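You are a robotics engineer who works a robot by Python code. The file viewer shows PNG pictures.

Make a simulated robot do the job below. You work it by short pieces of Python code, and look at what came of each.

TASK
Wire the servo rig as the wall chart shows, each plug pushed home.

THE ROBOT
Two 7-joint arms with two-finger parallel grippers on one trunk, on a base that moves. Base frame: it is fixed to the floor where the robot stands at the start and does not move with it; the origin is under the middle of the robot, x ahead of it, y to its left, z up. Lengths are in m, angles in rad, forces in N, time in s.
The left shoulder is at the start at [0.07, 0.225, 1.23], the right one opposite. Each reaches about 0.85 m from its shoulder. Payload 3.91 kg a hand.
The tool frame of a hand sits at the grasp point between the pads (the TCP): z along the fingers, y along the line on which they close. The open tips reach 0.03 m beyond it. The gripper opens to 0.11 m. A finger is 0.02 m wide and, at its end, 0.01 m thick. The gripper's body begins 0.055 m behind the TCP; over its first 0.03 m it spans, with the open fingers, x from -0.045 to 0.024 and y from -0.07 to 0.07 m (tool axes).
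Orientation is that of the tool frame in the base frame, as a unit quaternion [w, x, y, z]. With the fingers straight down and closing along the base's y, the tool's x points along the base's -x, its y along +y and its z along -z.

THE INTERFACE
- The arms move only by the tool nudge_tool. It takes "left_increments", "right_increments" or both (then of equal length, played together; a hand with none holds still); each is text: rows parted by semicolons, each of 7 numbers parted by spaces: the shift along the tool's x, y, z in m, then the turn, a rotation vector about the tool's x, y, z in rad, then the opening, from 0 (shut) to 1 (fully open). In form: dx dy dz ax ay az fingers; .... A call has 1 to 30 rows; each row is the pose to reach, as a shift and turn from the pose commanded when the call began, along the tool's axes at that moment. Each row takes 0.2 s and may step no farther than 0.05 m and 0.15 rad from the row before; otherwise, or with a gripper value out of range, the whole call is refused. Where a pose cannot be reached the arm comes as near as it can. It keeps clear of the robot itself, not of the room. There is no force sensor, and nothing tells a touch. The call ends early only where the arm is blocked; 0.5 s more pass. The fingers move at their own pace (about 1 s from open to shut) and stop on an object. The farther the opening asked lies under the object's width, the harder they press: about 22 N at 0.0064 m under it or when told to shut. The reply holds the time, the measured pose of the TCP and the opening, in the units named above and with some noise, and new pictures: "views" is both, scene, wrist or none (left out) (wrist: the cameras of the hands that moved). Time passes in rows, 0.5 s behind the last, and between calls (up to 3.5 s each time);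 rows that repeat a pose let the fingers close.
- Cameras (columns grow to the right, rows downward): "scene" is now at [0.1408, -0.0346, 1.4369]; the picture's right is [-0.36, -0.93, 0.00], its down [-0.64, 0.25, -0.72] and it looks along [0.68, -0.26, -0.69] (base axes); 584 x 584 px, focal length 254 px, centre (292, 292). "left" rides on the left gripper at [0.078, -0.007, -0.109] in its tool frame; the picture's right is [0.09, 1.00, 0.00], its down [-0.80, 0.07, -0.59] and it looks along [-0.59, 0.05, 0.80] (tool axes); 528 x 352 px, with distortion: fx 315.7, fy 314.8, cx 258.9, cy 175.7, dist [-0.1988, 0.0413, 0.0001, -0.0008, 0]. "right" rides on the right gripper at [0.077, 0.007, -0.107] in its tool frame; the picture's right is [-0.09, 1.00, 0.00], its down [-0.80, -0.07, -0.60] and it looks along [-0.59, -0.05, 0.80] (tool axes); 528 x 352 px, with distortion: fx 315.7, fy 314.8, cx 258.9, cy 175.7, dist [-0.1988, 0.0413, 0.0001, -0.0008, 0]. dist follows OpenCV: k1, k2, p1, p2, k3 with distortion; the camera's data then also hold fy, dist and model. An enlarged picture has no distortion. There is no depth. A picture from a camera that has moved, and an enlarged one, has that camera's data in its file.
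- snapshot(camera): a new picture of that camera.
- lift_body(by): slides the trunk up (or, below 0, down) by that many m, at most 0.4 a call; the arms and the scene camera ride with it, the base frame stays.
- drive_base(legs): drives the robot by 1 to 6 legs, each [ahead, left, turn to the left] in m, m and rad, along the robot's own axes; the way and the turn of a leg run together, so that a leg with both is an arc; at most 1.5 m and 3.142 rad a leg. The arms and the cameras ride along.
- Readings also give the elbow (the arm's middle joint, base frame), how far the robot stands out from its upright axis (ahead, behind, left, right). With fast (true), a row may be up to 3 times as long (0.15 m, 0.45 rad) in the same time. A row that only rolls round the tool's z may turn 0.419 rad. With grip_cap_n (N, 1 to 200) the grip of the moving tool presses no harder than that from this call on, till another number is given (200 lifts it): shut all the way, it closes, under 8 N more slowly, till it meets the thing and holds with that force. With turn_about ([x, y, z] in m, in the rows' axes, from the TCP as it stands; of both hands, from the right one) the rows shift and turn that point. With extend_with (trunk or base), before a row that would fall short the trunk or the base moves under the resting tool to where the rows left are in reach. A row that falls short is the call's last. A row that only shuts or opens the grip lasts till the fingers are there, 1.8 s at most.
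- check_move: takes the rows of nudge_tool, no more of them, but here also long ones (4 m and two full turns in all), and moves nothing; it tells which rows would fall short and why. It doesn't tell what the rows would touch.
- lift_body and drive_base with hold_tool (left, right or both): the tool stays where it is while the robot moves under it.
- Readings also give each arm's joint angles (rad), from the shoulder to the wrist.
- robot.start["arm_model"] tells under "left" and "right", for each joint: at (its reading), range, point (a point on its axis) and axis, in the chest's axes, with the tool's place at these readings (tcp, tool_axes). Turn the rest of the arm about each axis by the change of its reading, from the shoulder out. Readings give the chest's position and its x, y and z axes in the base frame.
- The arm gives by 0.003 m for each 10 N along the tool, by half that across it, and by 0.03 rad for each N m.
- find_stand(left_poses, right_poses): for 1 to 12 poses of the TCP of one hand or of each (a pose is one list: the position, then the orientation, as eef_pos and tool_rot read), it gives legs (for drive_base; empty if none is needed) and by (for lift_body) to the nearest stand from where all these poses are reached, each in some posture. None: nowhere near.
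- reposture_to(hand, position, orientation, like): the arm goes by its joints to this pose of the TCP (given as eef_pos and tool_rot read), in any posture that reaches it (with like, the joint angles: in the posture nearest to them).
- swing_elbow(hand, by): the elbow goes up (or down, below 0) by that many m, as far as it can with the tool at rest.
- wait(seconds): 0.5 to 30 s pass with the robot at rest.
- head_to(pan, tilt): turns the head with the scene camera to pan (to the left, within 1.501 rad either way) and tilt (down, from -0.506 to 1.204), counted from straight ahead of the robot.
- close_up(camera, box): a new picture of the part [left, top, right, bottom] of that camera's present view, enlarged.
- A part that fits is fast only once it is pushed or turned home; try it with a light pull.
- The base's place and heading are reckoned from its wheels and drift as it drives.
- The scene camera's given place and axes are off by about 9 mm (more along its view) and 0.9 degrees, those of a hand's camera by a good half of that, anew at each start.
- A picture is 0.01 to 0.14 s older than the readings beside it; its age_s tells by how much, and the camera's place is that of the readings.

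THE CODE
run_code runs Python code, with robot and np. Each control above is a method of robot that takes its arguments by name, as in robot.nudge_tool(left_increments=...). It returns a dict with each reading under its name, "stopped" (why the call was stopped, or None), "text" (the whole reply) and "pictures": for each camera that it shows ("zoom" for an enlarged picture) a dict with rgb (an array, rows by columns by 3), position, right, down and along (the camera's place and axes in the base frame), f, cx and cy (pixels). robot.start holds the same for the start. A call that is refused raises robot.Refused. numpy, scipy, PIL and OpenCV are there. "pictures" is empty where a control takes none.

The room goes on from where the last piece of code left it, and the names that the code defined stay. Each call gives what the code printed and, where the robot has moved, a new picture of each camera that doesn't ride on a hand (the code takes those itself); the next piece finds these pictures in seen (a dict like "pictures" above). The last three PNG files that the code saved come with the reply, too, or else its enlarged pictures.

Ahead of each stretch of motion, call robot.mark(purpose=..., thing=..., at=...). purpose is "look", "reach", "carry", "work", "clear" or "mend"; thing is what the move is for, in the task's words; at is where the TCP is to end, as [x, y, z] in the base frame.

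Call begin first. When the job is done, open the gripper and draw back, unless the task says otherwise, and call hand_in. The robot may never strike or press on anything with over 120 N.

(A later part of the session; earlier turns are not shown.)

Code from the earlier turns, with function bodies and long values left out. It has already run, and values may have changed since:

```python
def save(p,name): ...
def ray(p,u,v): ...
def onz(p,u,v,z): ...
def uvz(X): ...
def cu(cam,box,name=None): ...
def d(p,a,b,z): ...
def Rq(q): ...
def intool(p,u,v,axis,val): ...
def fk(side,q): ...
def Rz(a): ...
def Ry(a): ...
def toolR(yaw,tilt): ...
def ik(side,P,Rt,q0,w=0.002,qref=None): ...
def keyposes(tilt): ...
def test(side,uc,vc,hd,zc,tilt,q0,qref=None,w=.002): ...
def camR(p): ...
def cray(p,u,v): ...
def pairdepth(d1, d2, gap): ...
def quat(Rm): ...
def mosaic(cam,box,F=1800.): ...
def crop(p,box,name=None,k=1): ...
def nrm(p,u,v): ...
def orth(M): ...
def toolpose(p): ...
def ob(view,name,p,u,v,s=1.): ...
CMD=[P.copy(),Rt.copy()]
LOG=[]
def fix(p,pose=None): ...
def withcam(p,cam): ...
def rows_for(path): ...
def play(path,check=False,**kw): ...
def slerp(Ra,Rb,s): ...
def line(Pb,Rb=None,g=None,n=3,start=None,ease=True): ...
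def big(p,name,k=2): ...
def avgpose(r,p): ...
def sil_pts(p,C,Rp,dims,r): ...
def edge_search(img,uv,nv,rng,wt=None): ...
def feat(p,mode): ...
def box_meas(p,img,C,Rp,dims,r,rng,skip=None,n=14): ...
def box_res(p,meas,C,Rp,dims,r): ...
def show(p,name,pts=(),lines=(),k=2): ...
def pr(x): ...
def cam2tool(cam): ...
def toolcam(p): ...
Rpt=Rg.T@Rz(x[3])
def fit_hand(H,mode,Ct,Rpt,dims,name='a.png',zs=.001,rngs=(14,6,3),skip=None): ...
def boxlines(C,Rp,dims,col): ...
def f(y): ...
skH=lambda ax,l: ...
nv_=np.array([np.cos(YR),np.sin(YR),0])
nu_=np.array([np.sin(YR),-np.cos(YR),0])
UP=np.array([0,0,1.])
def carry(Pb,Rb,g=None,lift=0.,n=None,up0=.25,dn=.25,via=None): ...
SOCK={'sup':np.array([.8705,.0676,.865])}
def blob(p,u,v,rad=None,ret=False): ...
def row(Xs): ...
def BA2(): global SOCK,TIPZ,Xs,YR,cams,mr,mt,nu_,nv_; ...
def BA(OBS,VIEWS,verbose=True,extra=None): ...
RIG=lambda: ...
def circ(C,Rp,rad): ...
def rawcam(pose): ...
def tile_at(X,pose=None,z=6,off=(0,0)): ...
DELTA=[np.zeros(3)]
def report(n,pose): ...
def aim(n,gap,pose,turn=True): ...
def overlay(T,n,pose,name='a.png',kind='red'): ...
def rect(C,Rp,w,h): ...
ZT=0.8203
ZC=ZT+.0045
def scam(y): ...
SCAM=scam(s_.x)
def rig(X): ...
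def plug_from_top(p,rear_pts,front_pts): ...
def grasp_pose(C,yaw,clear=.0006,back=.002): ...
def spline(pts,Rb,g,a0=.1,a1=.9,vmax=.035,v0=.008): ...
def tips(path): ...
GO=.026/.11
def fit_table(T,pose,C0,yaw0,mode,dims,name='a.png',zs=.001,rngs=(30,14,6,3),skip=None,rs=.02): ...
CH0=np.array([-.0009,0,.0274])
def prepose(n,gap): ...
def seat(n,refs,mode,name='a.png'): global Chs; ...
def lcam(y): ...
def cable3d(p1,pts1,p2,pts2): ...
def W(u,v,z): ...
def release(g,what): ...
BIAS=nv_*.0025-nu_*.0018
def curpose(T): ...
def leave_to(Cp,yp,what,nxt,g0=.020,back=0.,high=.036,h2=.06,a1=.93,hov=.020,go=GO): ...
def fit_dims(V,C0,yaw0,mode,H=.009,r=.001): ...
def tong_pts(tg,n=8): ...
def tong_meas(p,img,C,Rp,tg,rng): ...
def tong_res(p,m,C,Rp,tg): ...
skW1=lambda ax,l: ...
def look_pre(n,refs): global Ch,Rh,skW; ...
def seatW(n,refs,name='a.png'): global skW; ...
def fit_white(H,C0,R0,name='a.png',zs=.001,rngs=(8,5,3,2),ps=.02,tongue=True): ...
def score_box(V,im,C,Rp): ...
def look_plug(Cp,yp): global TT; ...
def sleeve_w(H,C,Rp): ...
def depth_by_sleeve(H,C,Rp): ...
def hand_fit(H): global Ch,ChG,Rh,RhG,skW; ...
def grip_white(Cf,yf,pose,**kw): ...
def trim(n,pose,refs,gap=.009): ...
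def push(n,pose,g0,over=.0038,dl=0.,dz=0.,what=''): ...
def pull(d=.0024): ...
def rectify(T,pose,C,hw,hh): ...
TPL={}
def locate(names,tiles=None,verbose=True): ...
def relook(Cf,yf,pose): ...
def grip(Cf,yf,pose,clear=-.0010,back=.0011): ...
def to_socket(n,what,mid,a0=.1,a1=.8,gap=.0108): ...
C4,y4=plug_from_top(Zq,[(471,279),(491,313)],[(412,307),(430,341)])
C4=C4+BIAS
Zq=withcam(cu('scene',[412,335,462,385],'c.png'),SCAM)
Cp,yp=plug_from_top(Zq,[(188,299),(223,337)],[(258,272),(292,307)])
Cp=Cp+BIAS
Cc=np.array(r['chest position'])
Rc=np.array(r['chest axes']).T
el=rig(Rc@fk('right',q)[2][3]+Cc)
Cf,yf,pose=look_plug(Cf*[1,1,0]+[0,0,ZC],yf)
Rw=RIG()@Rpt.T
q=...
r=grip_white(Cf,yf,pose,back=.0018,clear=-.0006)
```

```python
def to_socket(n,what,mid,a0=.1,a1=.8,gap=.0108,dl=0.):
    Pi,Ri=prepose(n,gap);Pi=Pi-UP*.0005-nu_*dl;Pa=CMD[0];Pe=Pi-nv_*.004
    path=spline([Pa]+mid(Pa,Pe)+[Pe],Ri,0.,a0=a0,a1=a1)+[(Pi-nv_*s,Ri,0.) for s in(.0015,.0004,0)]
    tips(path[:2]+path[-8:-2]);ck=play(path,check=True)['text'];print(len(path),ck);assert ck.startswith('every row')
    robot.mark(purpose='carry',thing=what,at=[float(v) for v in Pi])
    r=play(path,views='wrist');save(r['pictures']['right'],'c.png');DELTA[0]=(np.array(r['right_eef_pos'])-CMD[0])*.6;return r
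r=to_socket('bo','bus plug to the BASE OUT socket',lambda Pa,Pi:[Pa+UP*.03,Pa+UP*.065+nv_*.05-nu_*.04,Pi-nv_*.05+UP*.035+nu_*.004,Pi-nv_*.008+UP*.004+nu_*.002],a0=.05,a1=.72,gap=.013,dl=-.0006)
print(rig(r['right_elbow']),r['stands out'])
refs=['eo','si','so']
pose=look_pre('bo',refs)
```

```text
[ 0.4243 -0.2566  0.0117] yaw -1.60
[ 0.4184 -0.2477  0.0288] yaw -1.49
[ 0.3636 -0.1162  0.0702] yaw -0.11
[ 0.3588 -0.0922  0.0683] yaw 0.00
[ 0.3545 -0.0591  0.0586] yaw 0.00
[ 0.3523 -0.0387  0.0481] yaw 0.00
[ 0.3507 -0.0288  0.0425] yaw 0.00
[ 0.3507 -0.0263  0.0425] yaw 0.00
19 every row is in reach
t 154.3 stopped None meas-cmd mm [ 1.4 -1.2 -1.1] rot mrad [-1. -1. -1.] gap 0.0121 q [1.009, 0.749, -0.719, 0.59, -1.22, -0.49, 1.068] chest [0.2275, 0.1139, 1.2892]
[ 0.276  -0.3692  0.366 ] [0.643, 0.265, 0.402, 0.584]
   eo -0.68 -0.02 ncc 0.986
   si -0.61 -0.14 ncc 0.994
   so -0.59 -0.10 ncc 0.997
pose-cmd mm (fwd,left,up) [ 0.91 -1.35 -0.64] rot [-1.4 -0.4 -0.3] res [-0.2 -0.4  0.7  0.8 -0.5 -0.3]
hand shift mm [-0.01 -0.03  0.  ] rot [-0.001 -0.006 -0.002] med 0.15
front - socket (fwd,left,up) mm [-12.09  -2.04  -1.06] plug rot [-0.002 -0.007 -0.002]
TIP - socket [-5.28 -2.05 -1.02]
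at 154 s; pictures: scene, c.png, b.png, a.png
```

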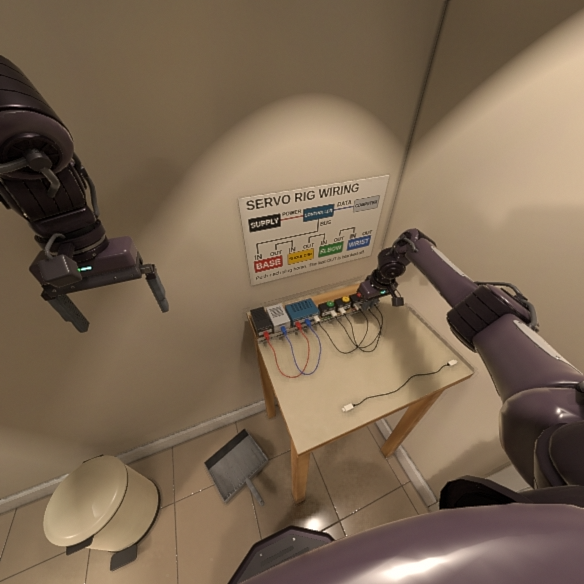

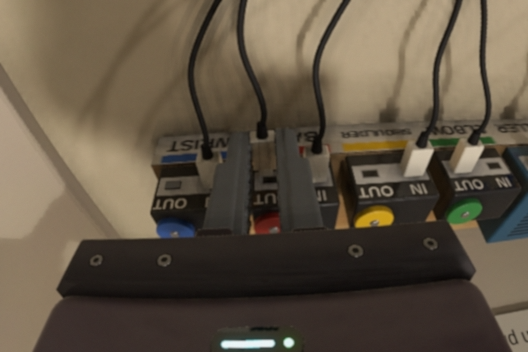

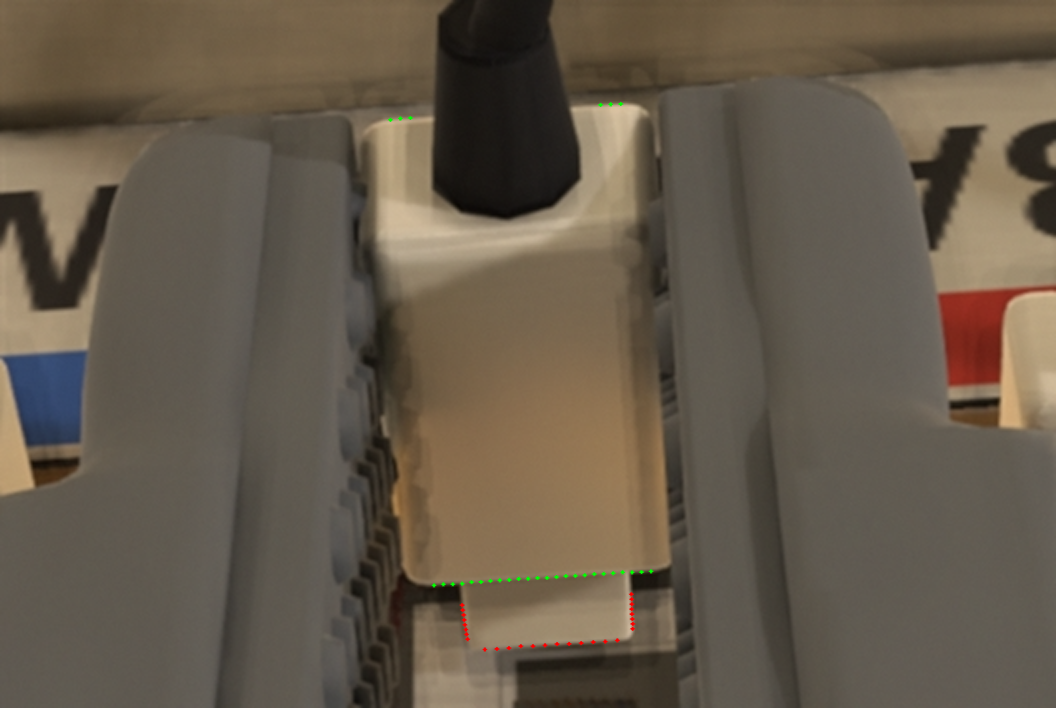

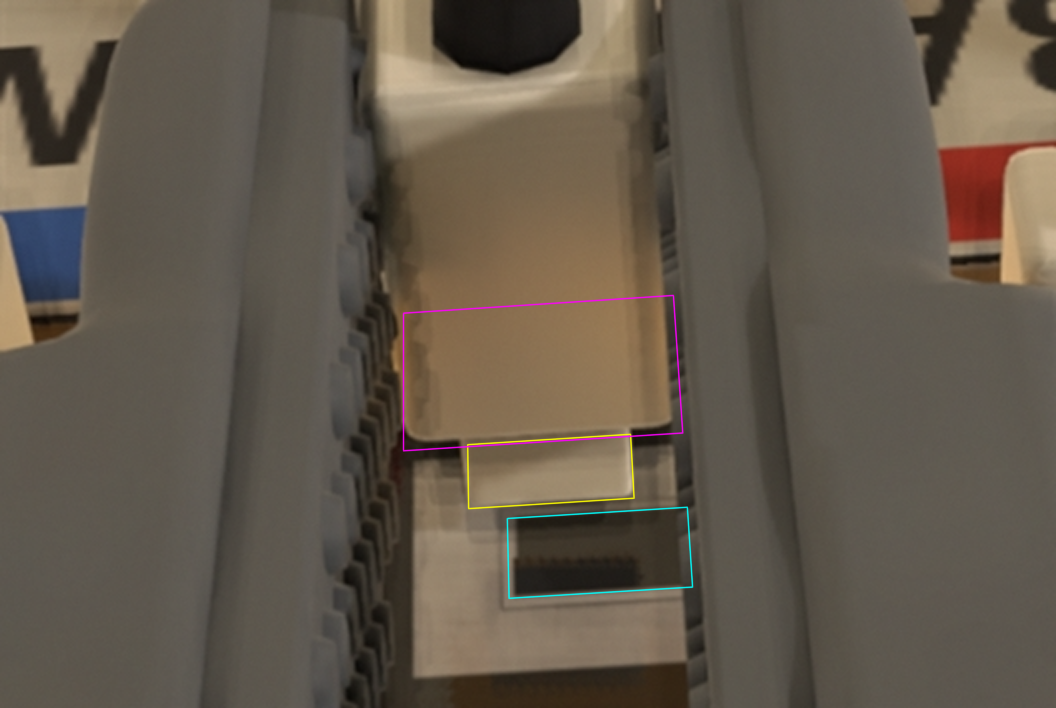

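```python
SOCK['wo']=SOCK['wi']+nu_*.026;TPL['wo']=TPL['bo']
refs=['eo','si','so','wo']
pose=look_pre('bo',refs)
pose=trim('bo',pose,refs,gap=.0092)
```

```text
eo -0.03 0.16 ncc 0.984
   si 0.00 0.09 ncc 0.995
   so -0.07 0.04 ncc 0.994
   wo -0.15 -0.23 ncc 0.990
pose-cmd mm (fwd,left,up) [ 0.81 -1.42 -0.48] rot [-2.2 -0.4 -0.2] res [-0.3  0.1  0.8 -0.1 -0.4 -0.1 -0.1  0.1]
hand shift mm [-0.01 -0.03  0.  ] rot [-0.001 -0.006 -0.002] med 0.16
front - socket (fwd,left,up) mm [-12.19  -2.13  -0.91] plug rot [-0.003 -0.007 -0.002]
TIP - socket [-5.37 -2.14 -0.86]
t 155.2 stopped None meas-cmd mm [ 0.8 -1.7 -0.5] rot mrad [-1.  2. -1.] gap 0.0121 q [1.019, 0.738, -0.721, 0.576, -1.22, -0.494, 1.063] chest [0.2275, 0.1139, 1.2892]
   eo 0.01 0.84 ncc 0.985
   si -0.05 0.76 ncc 0.990
   so -0.14 0.79 ncc 0.994
   wo -0.66 0.59 ncc 0.992
pose-cmd mm (fwd,left,up) [ 0.24 -1.72 -0.69] rot [-2.3  0.5 -1. ] res [-0.4 -0.1  0.6  0.5 -0.1 -0.6 -0.2  0.2]
hand shift mm [-0.02 -0.02  0.  ] rot [-0.001 -0.007 -0.002] med 0.14
front - socket (fwd,left,up) mm [-9.81 -0.3  -0.21] plug rot [-0.003 -0.007 -0.003]
TIP - socket [-2.99 -0.33 -0.17]
at 155 s; pictures: scene, b.png, a.png
```

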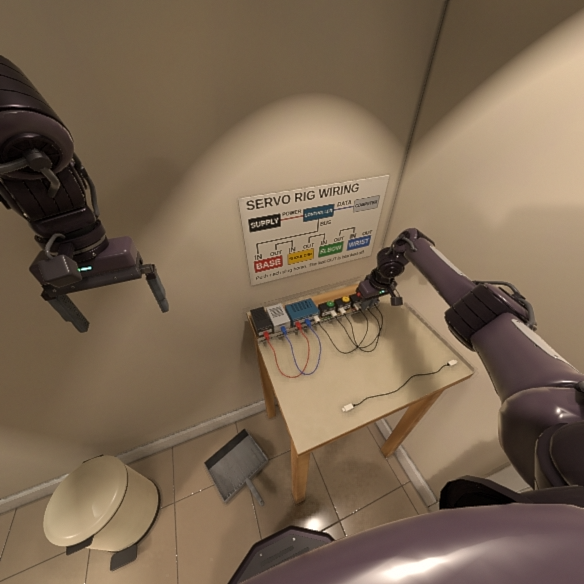

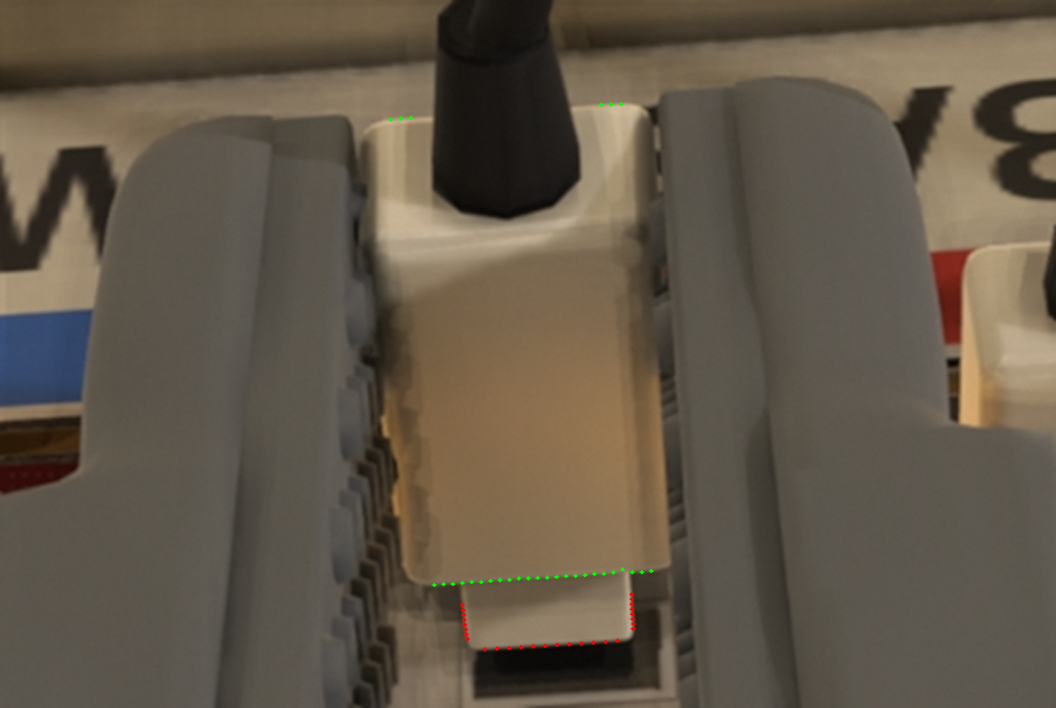

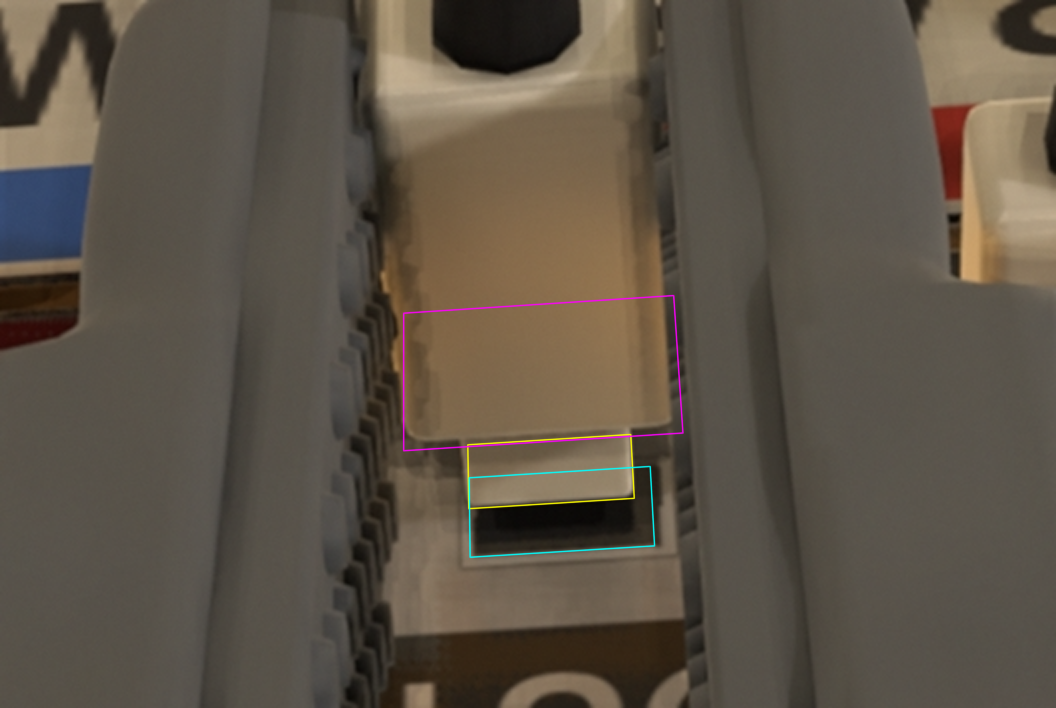

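```python
hh=big(toolcam(cu('right',[220,122,308,181])),None)
for uv in[(905,130),(922,200),(940,330),(105,220),(88,400)]:
    o,dd=ray(hh,*uv);print(uv,(o+dd*(.0097-o[0])/dd[0]).round(4))
r=push('bo',pose,.0090,over=.0042,dl=.00028,what='the bus plug in BASE OUT')
pose,e=seatW('bo',refs)
if abs(e[0]*.68+e[2]*.73)<.35 and e[0]>-1.5:
    r=pull(.0028);pose,e=seatW('bo',refs,name='b.png')
Zq=withcam(cu('scene',[300,280,470,450],'c.png'),SCAM)
```

```text
(905, 130) [0.0097 0.0171 0.0253]
(922, 200) [0.0097 0.0173 0.0193]
(940, 330) [0.0097 0.0171 0.0091]
(105, 220) [ 0.0097 -0.017   0.0225]
(88, 400) [ 0.0097 -0.0165  0.0082]
t 157.1 stopped None meas-cmd mm [-3.  -1.9 -0. ] rot mrad [-6. 15. -2.] gap 0.0121 q [1.101, 0.667, -0.745, 0.408, -1.194, -0.506, 0.981] chest [0.2245, 0.1134, 1.2917]
pose-cmd mm (fwd,left,up) [-4.29 -1.46  0.11] rot [-3.5  7.1 -0.7] res [-0.5 -0.1  1.   0.  -0.3 -0.1 -0.1  0.1]
hand shift mm [-0.03  0.    0.  ] rot [-0.001 -0.002  0.003] med 0.01
front - socket [-0.53  0.54  0.7 ] across the view 0.15 chest lean 0.003
t 157.8 stopped None meas-cmd mm [ 3.5 -0.7 -0.3] rot mrad [-4. -3. -6.] gap 0.0121 q [1.045, 0.716, -0.728, 0.534, -1.204, -0.503, 1.045] chest [0.2285, 0.1128, 1.2904]
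pose-cmd mm (fwd,left,up) [ 2.42 -1.32 -0.08] rot [-4.7 -1.6 -4. ] res [-0.6 -0.   0.8  0.5  0.1 -0.6 -0.3  0.1]
hand shift mm [-0.02  0.    0.  ] rot [-0.001 -0.001  0.004] med 0.01
front - socket [-0.67  0.6   0.65] across the view 0.02 chest lean 0.006
at 158 s; pictures: scene, a.png, b.png, c.png
```

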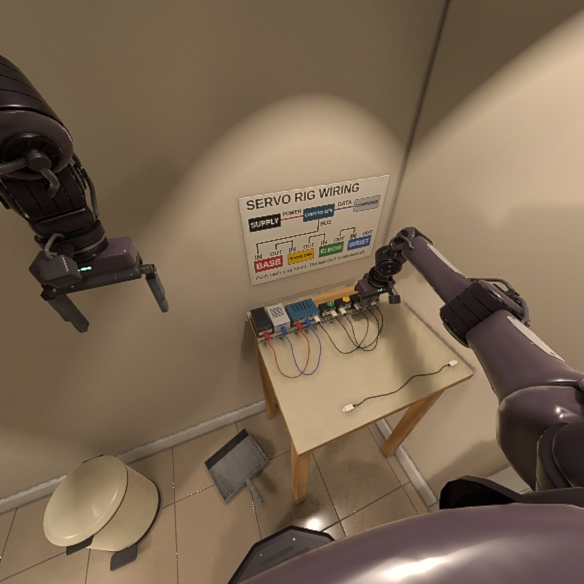

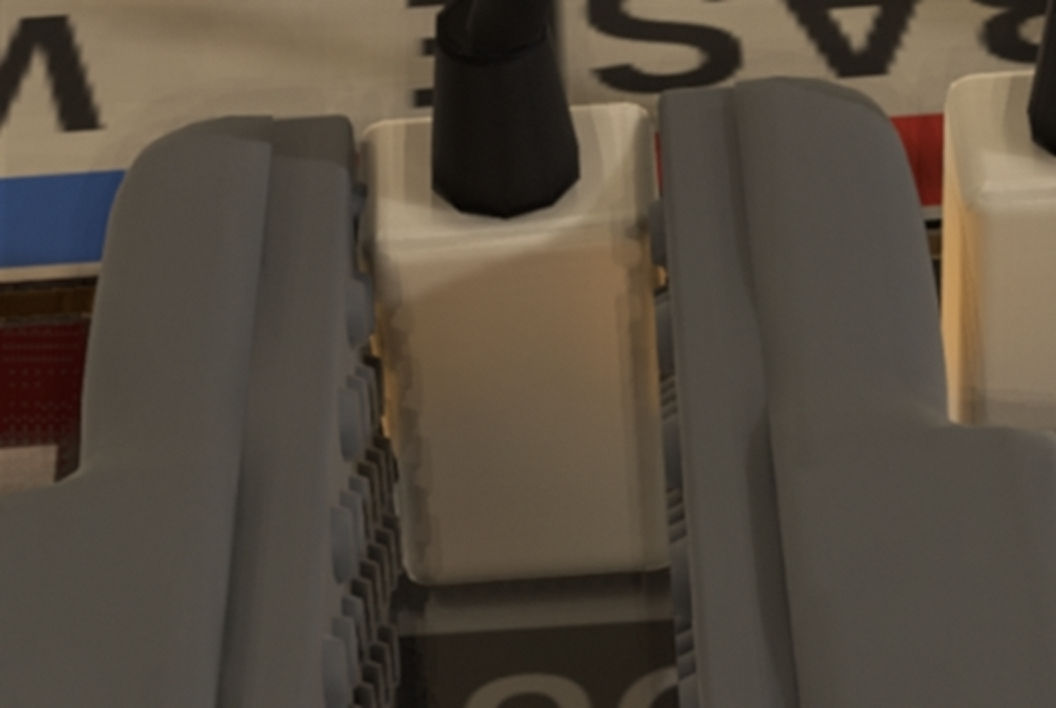

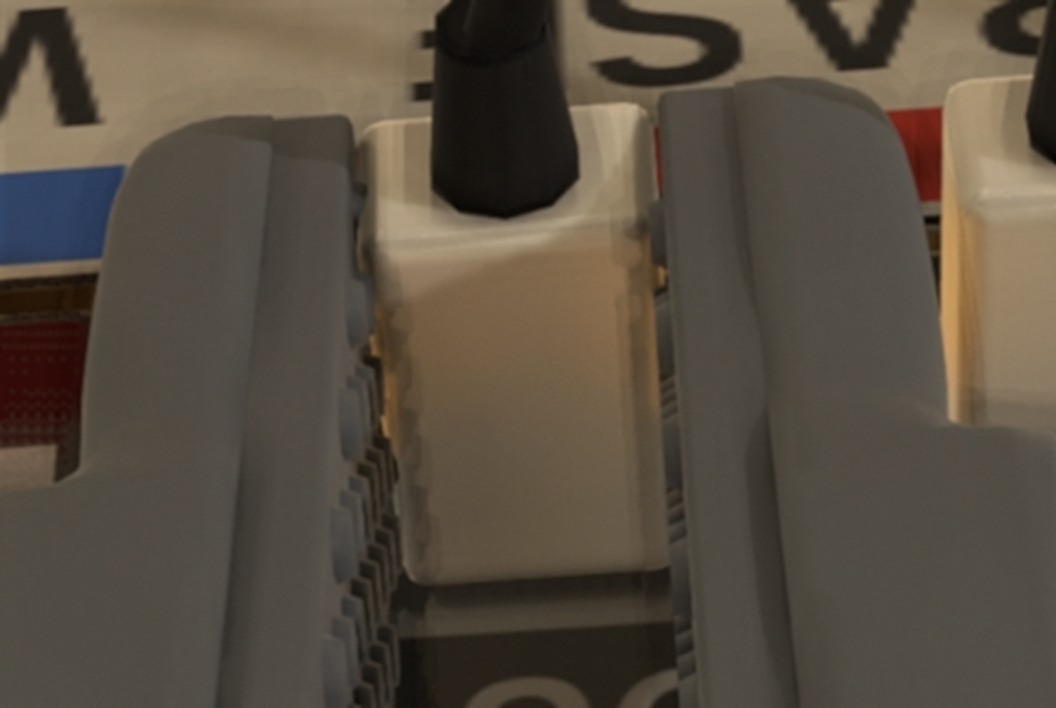

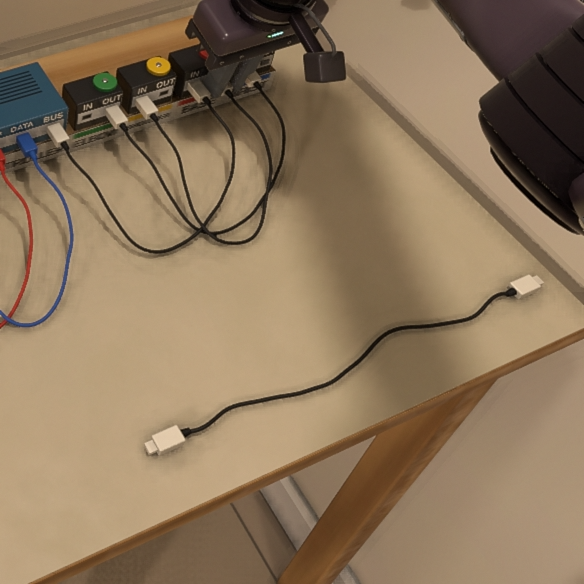

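```python
def leave_to(Cp,yp,what,nxt,g0=.020,back=0.,high=.038,h2=.06,a1=.93,hov=.020,go=GO):
    Pg,Rg=grasp_pose(Cp,yp);dirb=-np.array([np.cos(yp),np.sin(yp),0]);Ph=Pg+UP*hov+dirb*back
    P0_=CMD[0]+nv_*(DELTA[0]@nv_);dv=Ph-P0_;dv[2]=0;L_=np.linalg.norm(dv);dv/=L_
    rel=[(P0_,CMD[1],0.),(P0_,CMD[1],g0/.11)]
    sv=list(CMD);P1=P0_+UP*.013-nv_*.001;CMD[0]=P1
    path=[(P0_+UP*.004-nv_*.0003,CMD[1],g0/.11),(P1,CMD[1],g0/.11)]+spline([P1,P1+UP*.016-nv_*.003,P0_+UP*high-nv_*.02+dv*.015,Ph+UP*h2-dv*min(.05,L_*.25)+dirb*back,Ph+UP*.02+dirb*back,Ph],Rg,go,a0=.015/(L_+.08),a1=a1,v0=.009)
    path[2]=(path[2][0],path[2][1],g0/.11)
    CMD[0]=sv[0];tips(path[:5]+path[-3:]);ck=play(rel+path,check=True)['text'];print(len(path),ck);assert ck.startswith('every row')
    robot.mark(purpose='clear',thing=what,at=[float(v) for v in P0_]);r=play(rel)
    assert r['right_finger_gap']>.0143
    robot.mark(purpose='reach',thing=nxt,at=[float(v) for v in Pg]);r=play(path,views='wrist');save(r['pictures']['right'],'c.png');DELTA[0]=np.zeros(3)
    return r
print(rig(onz(Zq,168,439,ZC+.002)+BIAS),rig(C4))
r=leave_to(C4,y4,'bus plug in BASE OUT','last bus cable, left plug',g0=.0156,h2=.055)
print(rig(r['right_elbow']),r['stands out'])
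Cf,yf,pose=look_plug(C4,y4)
Zq=withcam(cu('scene',[312,280,392,360],'b.png'),SCAM)
```

```text
[ 0.128  -0.2825  0.0065] [ 0.1284 -0.282   0.0045]
[ 0.348  -0.0128  0.0476] yaw 0.00
[ 0.348  -0.0135  0.0566] yaw 0.00
[ 0.3464 -0.019   0.0676] yaw 0.00
[ 0.3342 -0.0392  0.076 ] yaw 0.08
[ 0.3146 -0.0651  0.0785] yaw 0.22
[ 0.1439 -0.2654  0.0511] yaw 1.56
[ 0.1324 -0.2795  0.0345] yaw 1.59
[ 0.1304 -0.2819  0.0226] yaw 1.59
17 every row is in reach
t 158.7 stopped None meas-cmd mm [-0.6 -1.1 -0. ] rot mrad [-5. -1. -2.] gap 0.0161 q [1.058, 0.705, -0.731, 0.503, -1.201, -0.499, 1.028] chest [0.2274, 0.1141, 1.2899]
t 163.1 stopped None meas-cmd mm [ 1.5 -1.3 -3.7] rot mrad [-1.  3. -3.] gap 0.0261 q [0.572, 1.244, -1.002, 1.958, -1.19, -0.22, 0.499] chest [0.2264, 0.1126, 1.2917]
[ 0.3609 -0.5039  0.3832] [0.555, 0.265, 0.402, 0.579]
[np.float32(14.8), np.float32(14.8), np.float32(10.5), np.float32(10.5), np.float32(10.5)]
table fit shift mm [ 0.04  0.19 -0.21] rot [-0.002 -0.013  0.001] med px 0.05
plug at [ 0.1318 -0.2825  0.0052] yaw 1.569
at 163 s; pictures: scene, c.png, a.png, b.png
```

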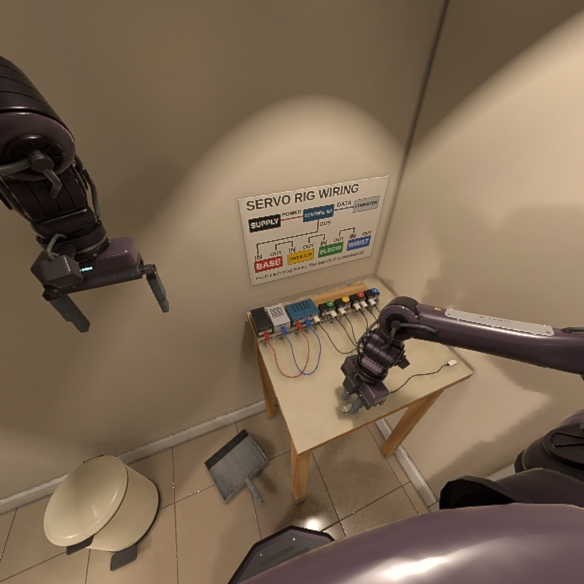

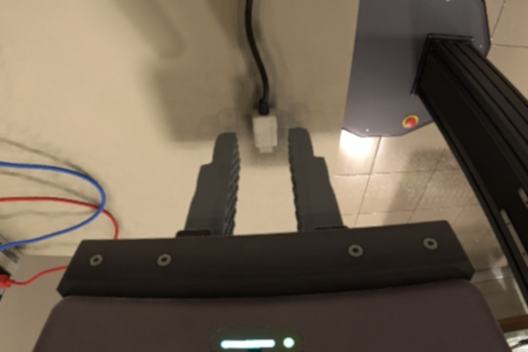

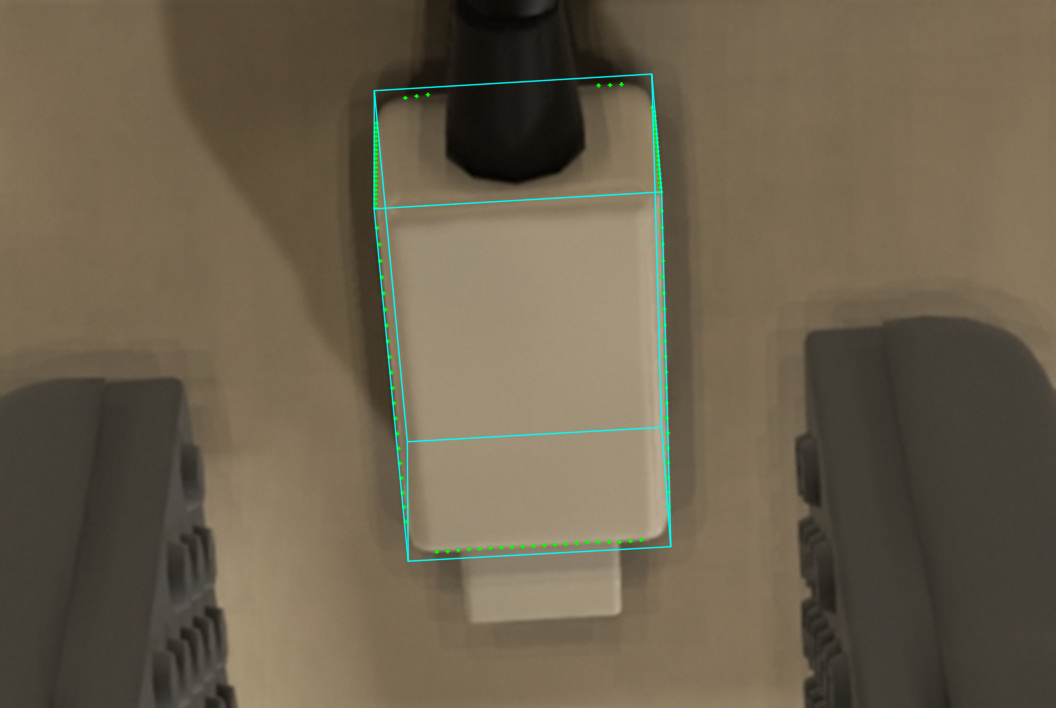

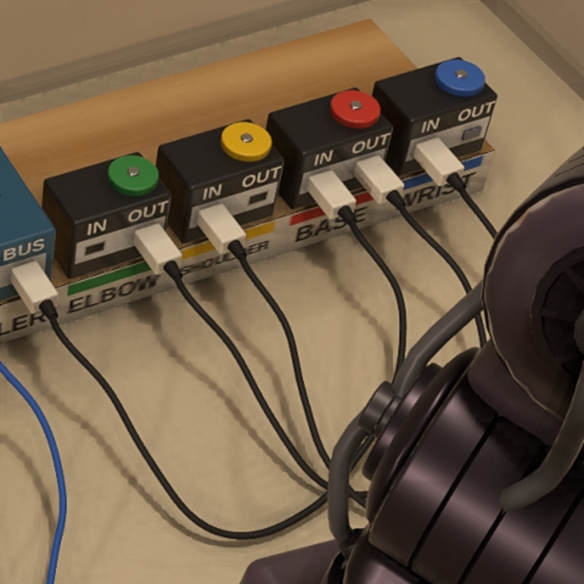

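```python
T1=tile_at(Cf,pose,off=(0,3));print((toolpose(T1)[0]-CMD[0])@RIG()*1000,(pose[0]-CMD[0])@RIG()*1000)
C2,y2=relook(Cf,yf,pose)
for i,(a,b,rr) in enumerate(LOG[-30:]): print(i,rr['time'],((np.array(rr['right_eef_pos'])-a)@RIG()*1000).round(1),rig(a).round(3))
```

```text
[ 0.6555 -0.3224 -4.5946] [ 0.6409 -0.601  -2.7525]
table fit shift mm [-0.03 -0.04  0.04] rot [-0.002 -0.008  0.   ] med px 0.09
0 96.7 [-3.9  0.7  2.6] [ 0.232 -0.017  0.072]
1 97.3 [2.3 0.7 2.4] [ 0.232 -0.024  0.072]
2 98.4 [-1.7 -0.4  0.3] [ 0.232 -0.022  0.072]
3 102.3 [ 0.2 -2.  -1.1] [ 0.134 -0.219  0.052]
4 104.6 [-1.4 -0.8 -1. ] [ 0.134 -0.22   0.032]
5 108.8 [ 1.5  0.4 -0.5] [ 0.17  -0.027  0.072]
6 110.7 [-3.4 -0.5 -1.1] [ 0.17  -0.012  0.073]
7 111.3 [ 2.3 -0.4 -1.4] [ 0.17  -0.019  0.073]
8 112.2 [ 0.5 -0.2  0.3] [ 0.17  -0.016  0.073]
9 118.0 [ 0.8  0.1 -0.6] [ 0.414 -0.207  0.052]
10 119.6 [-1.3  0.2  1.9] [ 0.414 -0.207  0.03 ]
11 124.0 [-0.3 -0.6 -1.1] [ 0.324 -0.029  0.072]
12 126.0 [-4.9 -0.3  0.7] [ 0.324 -0.014  0.072]
13 126.6 [ 2.2 -0.3  0.5] [ 0.324 -0.021  0.072]
14 127.7 [-0.6  0.3 -0.8] [ 0.324 -0.019  0.072]
15 134.2 [-1.6 -0.8  0.7] [ 0.05  -0.256  0.052]
16 135.7 [-0.2  0.3  1.6] [ 0.052 -0.255  0.03 ]
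17 139.8 [1.1 0.2 0.2] [ 0.265 -0.029  0.072]
18 141.8 [-3.3 -0.7  0.5] [ 0.265 -0.015  0.072]
19 142.5 [ 3.3 -0.6  0.3] [ 0.265 -0.022  0.072]
20 144.1 [ 0.5 -1.6 -0.8] [ 0.265 -0.019  0.072]
21 147.7 [0.2 2.2 0.6] [ 0.419 -0.257  0.052]
22 148.4 [-0.3  0.3  1.5] [ 0.419 -0.257  0.052]
23 150.3 [-0.8  0.8  1.9] [ 0.419 -0.258  0.03 ]
24 154.3 [ 1.2 -1.4 -1.1] [ 0.351 -0.031  0.072]
25 155.2 [ 0.6 -1.8 -0.5] [ 0.349 -0.028  0.073]
26 157.1 [-3.3 -1.4 -0. ] [ 0.348 -0.014  0.073]
27 157.8 [ 3.3 -1.3 -0.3] [ 0.348 -0.021  0.073]
28 158.7 [-0.8 -1.  -0. ] [ 0.348 -0.019  0.073]
29 163.1 [ 1.3 -1.5 -3.7] [ 0.137 -0.282  0.052]
at 163 s; pictures: a.png
```

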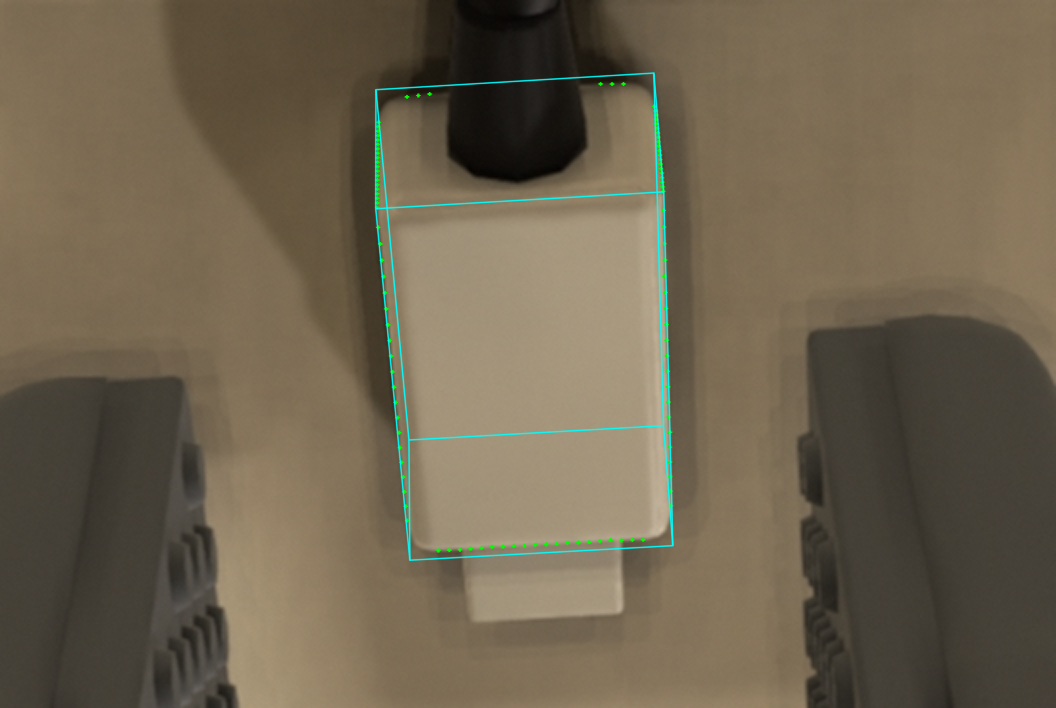

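```python
r=robot.wait(seconds=.5);LOG.append((CMD[0].copy(),CMD[1].copy(),r));print((np.array(r['right_eef_pos'])-CMD[0])@RIG()*1000)
Cf,yf,pose=look_plug(Cf*[1,1,0]+[0,0,ZC],yf)
print((pose[0]-CMD[0])@RIG()*1000)
r=grip_white(Cf,yf,pose,back=.0018,clear=-.0010)
```

```text
[ 1.3132 -1.184  -3.463 ]
[np.float32(14.9), np.float32(14.9), np.float32(14.9), np.float32(14.9), np.float32(10.8)]
table fit shift mm [ 0.02  0.14 -0.16] rot [-0.002 -0.012  0.001] med px 0.08
plug at [ 0.1319 -0.2825  0.0052] yaw 1.569
[ 0.6478 -0.3953 -2.6154]
cmd tip z over table mm 2.348918450261861
t 165.3 stopped None meas-cmd mm [ 0.9 -0.9 -2.4] rot mrad [-1. -1.  3.] gap 0.0121 q [0.541, 1.239, -1.016, 1.932, -1.134, -0.241, 0.478] chest [0.2265, 0.1126, 1.2917]
hand shift mm [ 0. -0. -0.] rot [0.001 0.    0.   ] med 0.09
by tongue [ 0.65  0.05 -1.27] sleeve says farther by 0.22 mm
in hand: shift [ 0.83  0.04 -1.46] rot [ 0.004  0.002 -0.004]
at 165 s; pictures: scene, a.png, b.png
```

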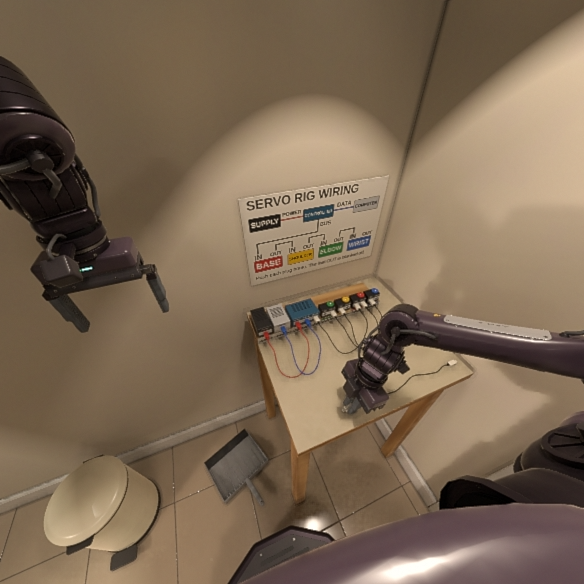

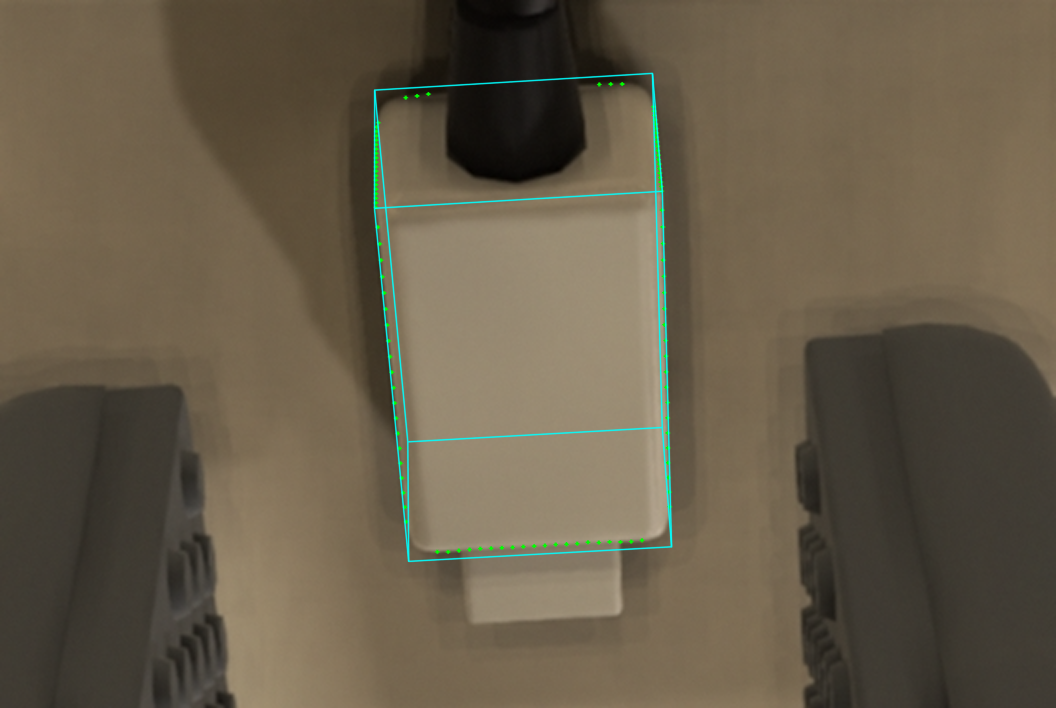

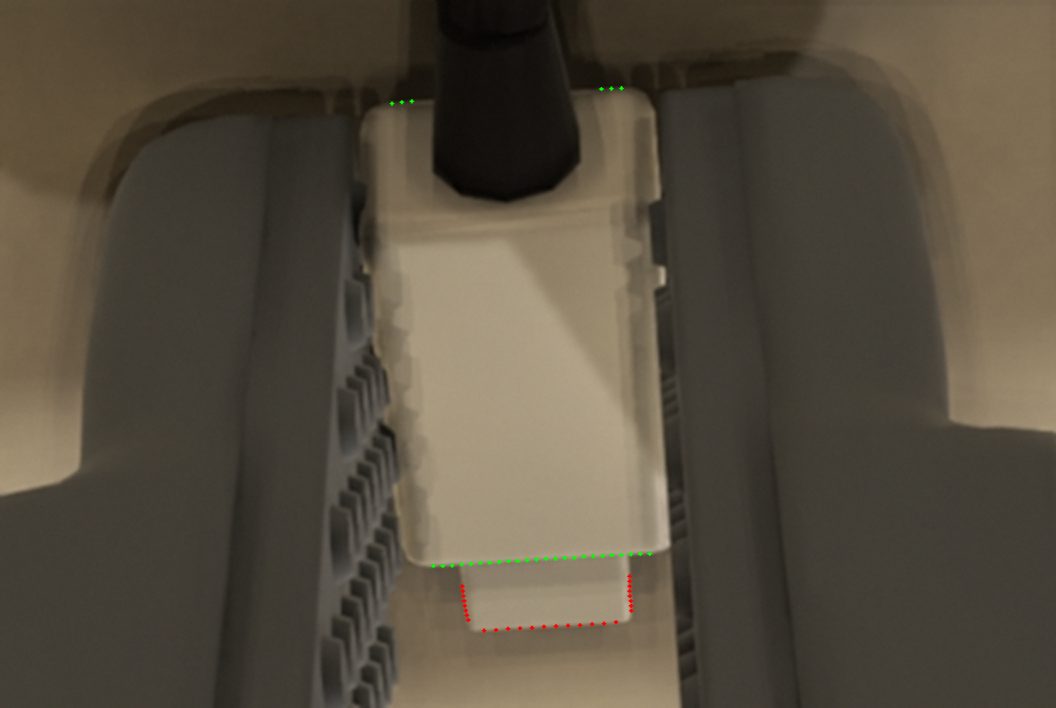

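```python
assert 0.011<r['right_finger_gap']<0.013
r=to_socket('ei','bus plug to the ELBOW IN socket',lambda Pa,Pi:[Pa+UP*.03,Pa+UP*.065+nv_*.06+nu_*.04,Pi-nv_*.055+UP*.035,Pi-nv_*.008+UP*.004-nu_*.001],a0=.04,a1=.72,gap=.012,dl=.0008)
print(rig(r['right_elbow']),r['stands out'])
refs=['cp','cd','si','so','bi']
pose=look_pre('ei',refs)
```

```text
[ 0.1343 -0.2816  0.0158] yaw 1.57
[ 0.1404 -0.2711  0.033 ] yaw 1.45
[ 0.1965 -0.1196  0.0723] yaw 0.09
[ 0.201  -0.091   0.0689] yaw 0.01
[ 0.2037 -0.0583  0.059 ] yaw 0.01
[ 0.2046 -0.0379  0.0492] yaw 0.01
[ 0.2052 -0.028   0.0437] yaw 0.01
[ 0.2052 -0.0255  0.0437] yaw 0.01
19 every row is in reach
t 170.0 stopped None meas-cmd mm [-0.2 -1.6 -0.8] rot mrad [ 1. -0.  1.] gap 0.0121 q [0.997, 0.749, -0.993, 1.065, -1.262, -0.463, 1.627] chest [0.2288, 0.1141, 1.2906]
[ 0.2734 -0.371   0.353 ] [0.641, 0.265, 0.403, 0.494]
   cp 0.10 -0.21 ncc 0.996
   cd 0.12 -0.24 ncc 0.991
   si 0.37 -0.17 ncc 0.978
   so 0.33 -0.09 ncc 0.995
   bi 0.23 -0.14 ncc 0.989
pose-cmd mm (fwd,left,up) [-0.15 -0.58 -0.46] rot [-0.8 -0.7 -1.6] res [ 0.4 -0.3 -0.8  0.5  0.7  0.2  0.6 -0.8 -1.   0.4]
hand shift mm [-0.02  0.02  0.  ] rot [-0.003 -0.005  0.007] med 0.20
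front - socket (fwd,left,up) mm [-12.16   0.26  -0.89] plug rot [-0.004 -0.006  0.005]
TIP - socket [-5.34  0.3  -0.85]
at 170 s; pictures: scene, c.png, b.png, a.png
```

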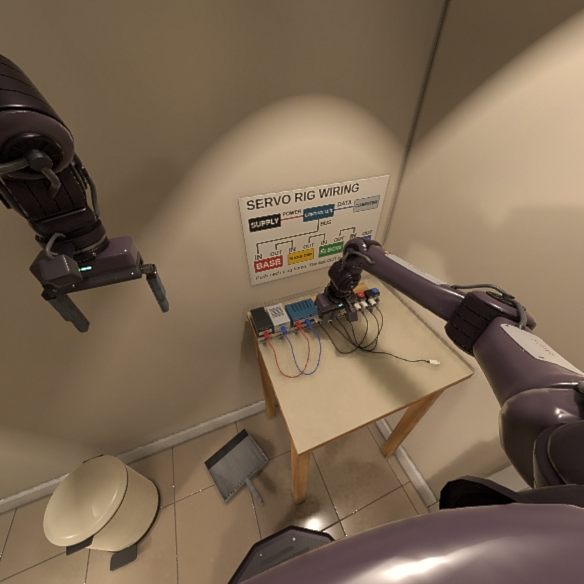

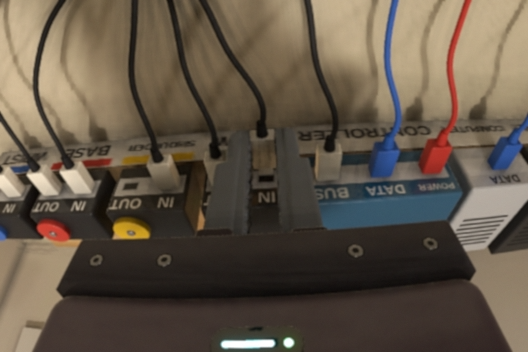

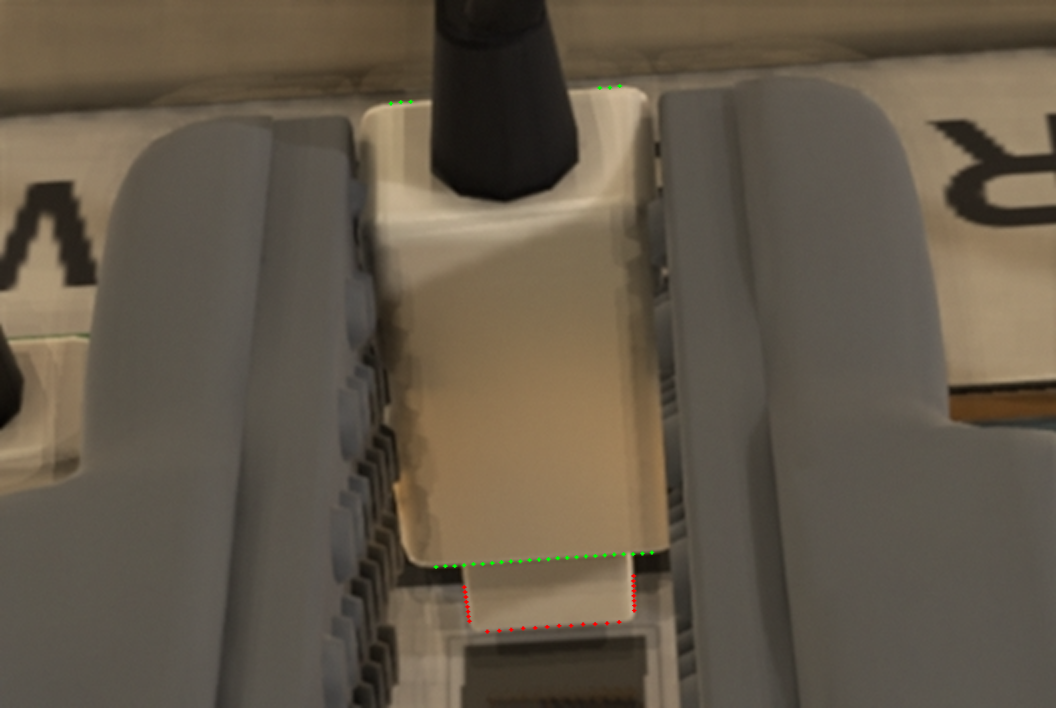

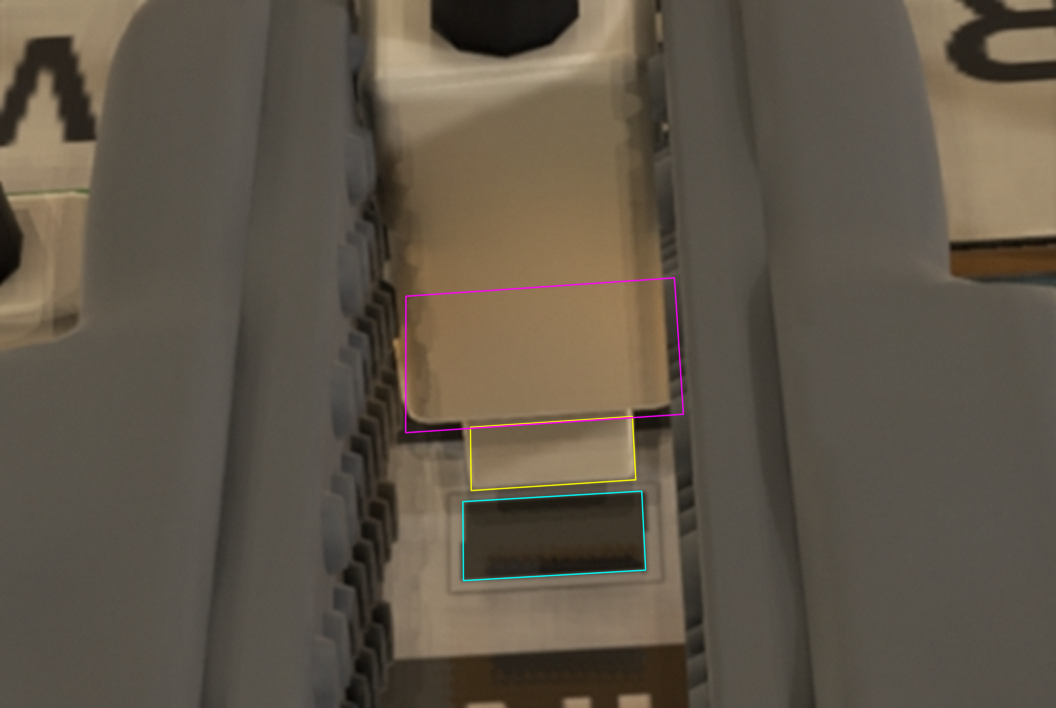

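```python
r=push('ei',pose,.0100,over=.0040,dl=.0001,dz=-.0001,what='the bus plug in ELBOW IN')
pose,e=seatW('ei',refs)
if abs(e[0]*.68+e[2]*.73)<.35 and e[0]>-1.5:
    r=pull(.0028);pose,e=seatW('ei',refs,name='b.png')
Zq=withcam(cu('scene',[408,336,458,386],'c.png'),SCAM)
```

```text
t 171.9 stopped None meas-cmd mm [-3.8 -1.5 -0.1] rot mrad [-1.  8. -1.] gap 0.0121 q [1.038, 0.695, -1.005, 0.96, -1.264, -0.459, 1.581] chest [0.2255, 0.1137, 1.2912]
pose-cmd mm (fwd,left,up) [-4.13 -0.74  0.23] rot [-1.2  3.9 -1.5] res [ 0.8  0.  -1.6  0.2  0.9 -0.5  0.5 -0.6 -1.   0.9]
hand shift mm [-0.09  0.   -0.  ] rot [ 0.001  0.011 -0.002] med 0.01
front - socket [-0.19 -0.1   0.38] across the view 0.15 chest lean 0.0035
t 172.6 stopped None meas-cmd mm [ 2.6 -0.5 -0.4] rot mrad [-0. -7. -1.] gap 0.0121 q [1.018, 0.721, -0.997, 1.012, -1.253, -0.466, 1.6] chest [0.2304, 0.1141, 1.289]
pose-cmd mm (fwd,left,up) [ 2.47 -0.6   0.07] rot [-2.4 -3.6 -4. ] res [ 0.8  0.2 -1.5 -0.   1.3  0.1  0.4 -0.7 -1.2  0.5]
hand shift mm [-0.08  0.   -0.  ] rot [ 0.001  0.012 -0.002] med 0.01
front - socket [-0.31 -0.03  0.35] across the view 0.05 chest lean 0.0058
at 173 s; pictures: scene, a.png, b.png, c.png
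```

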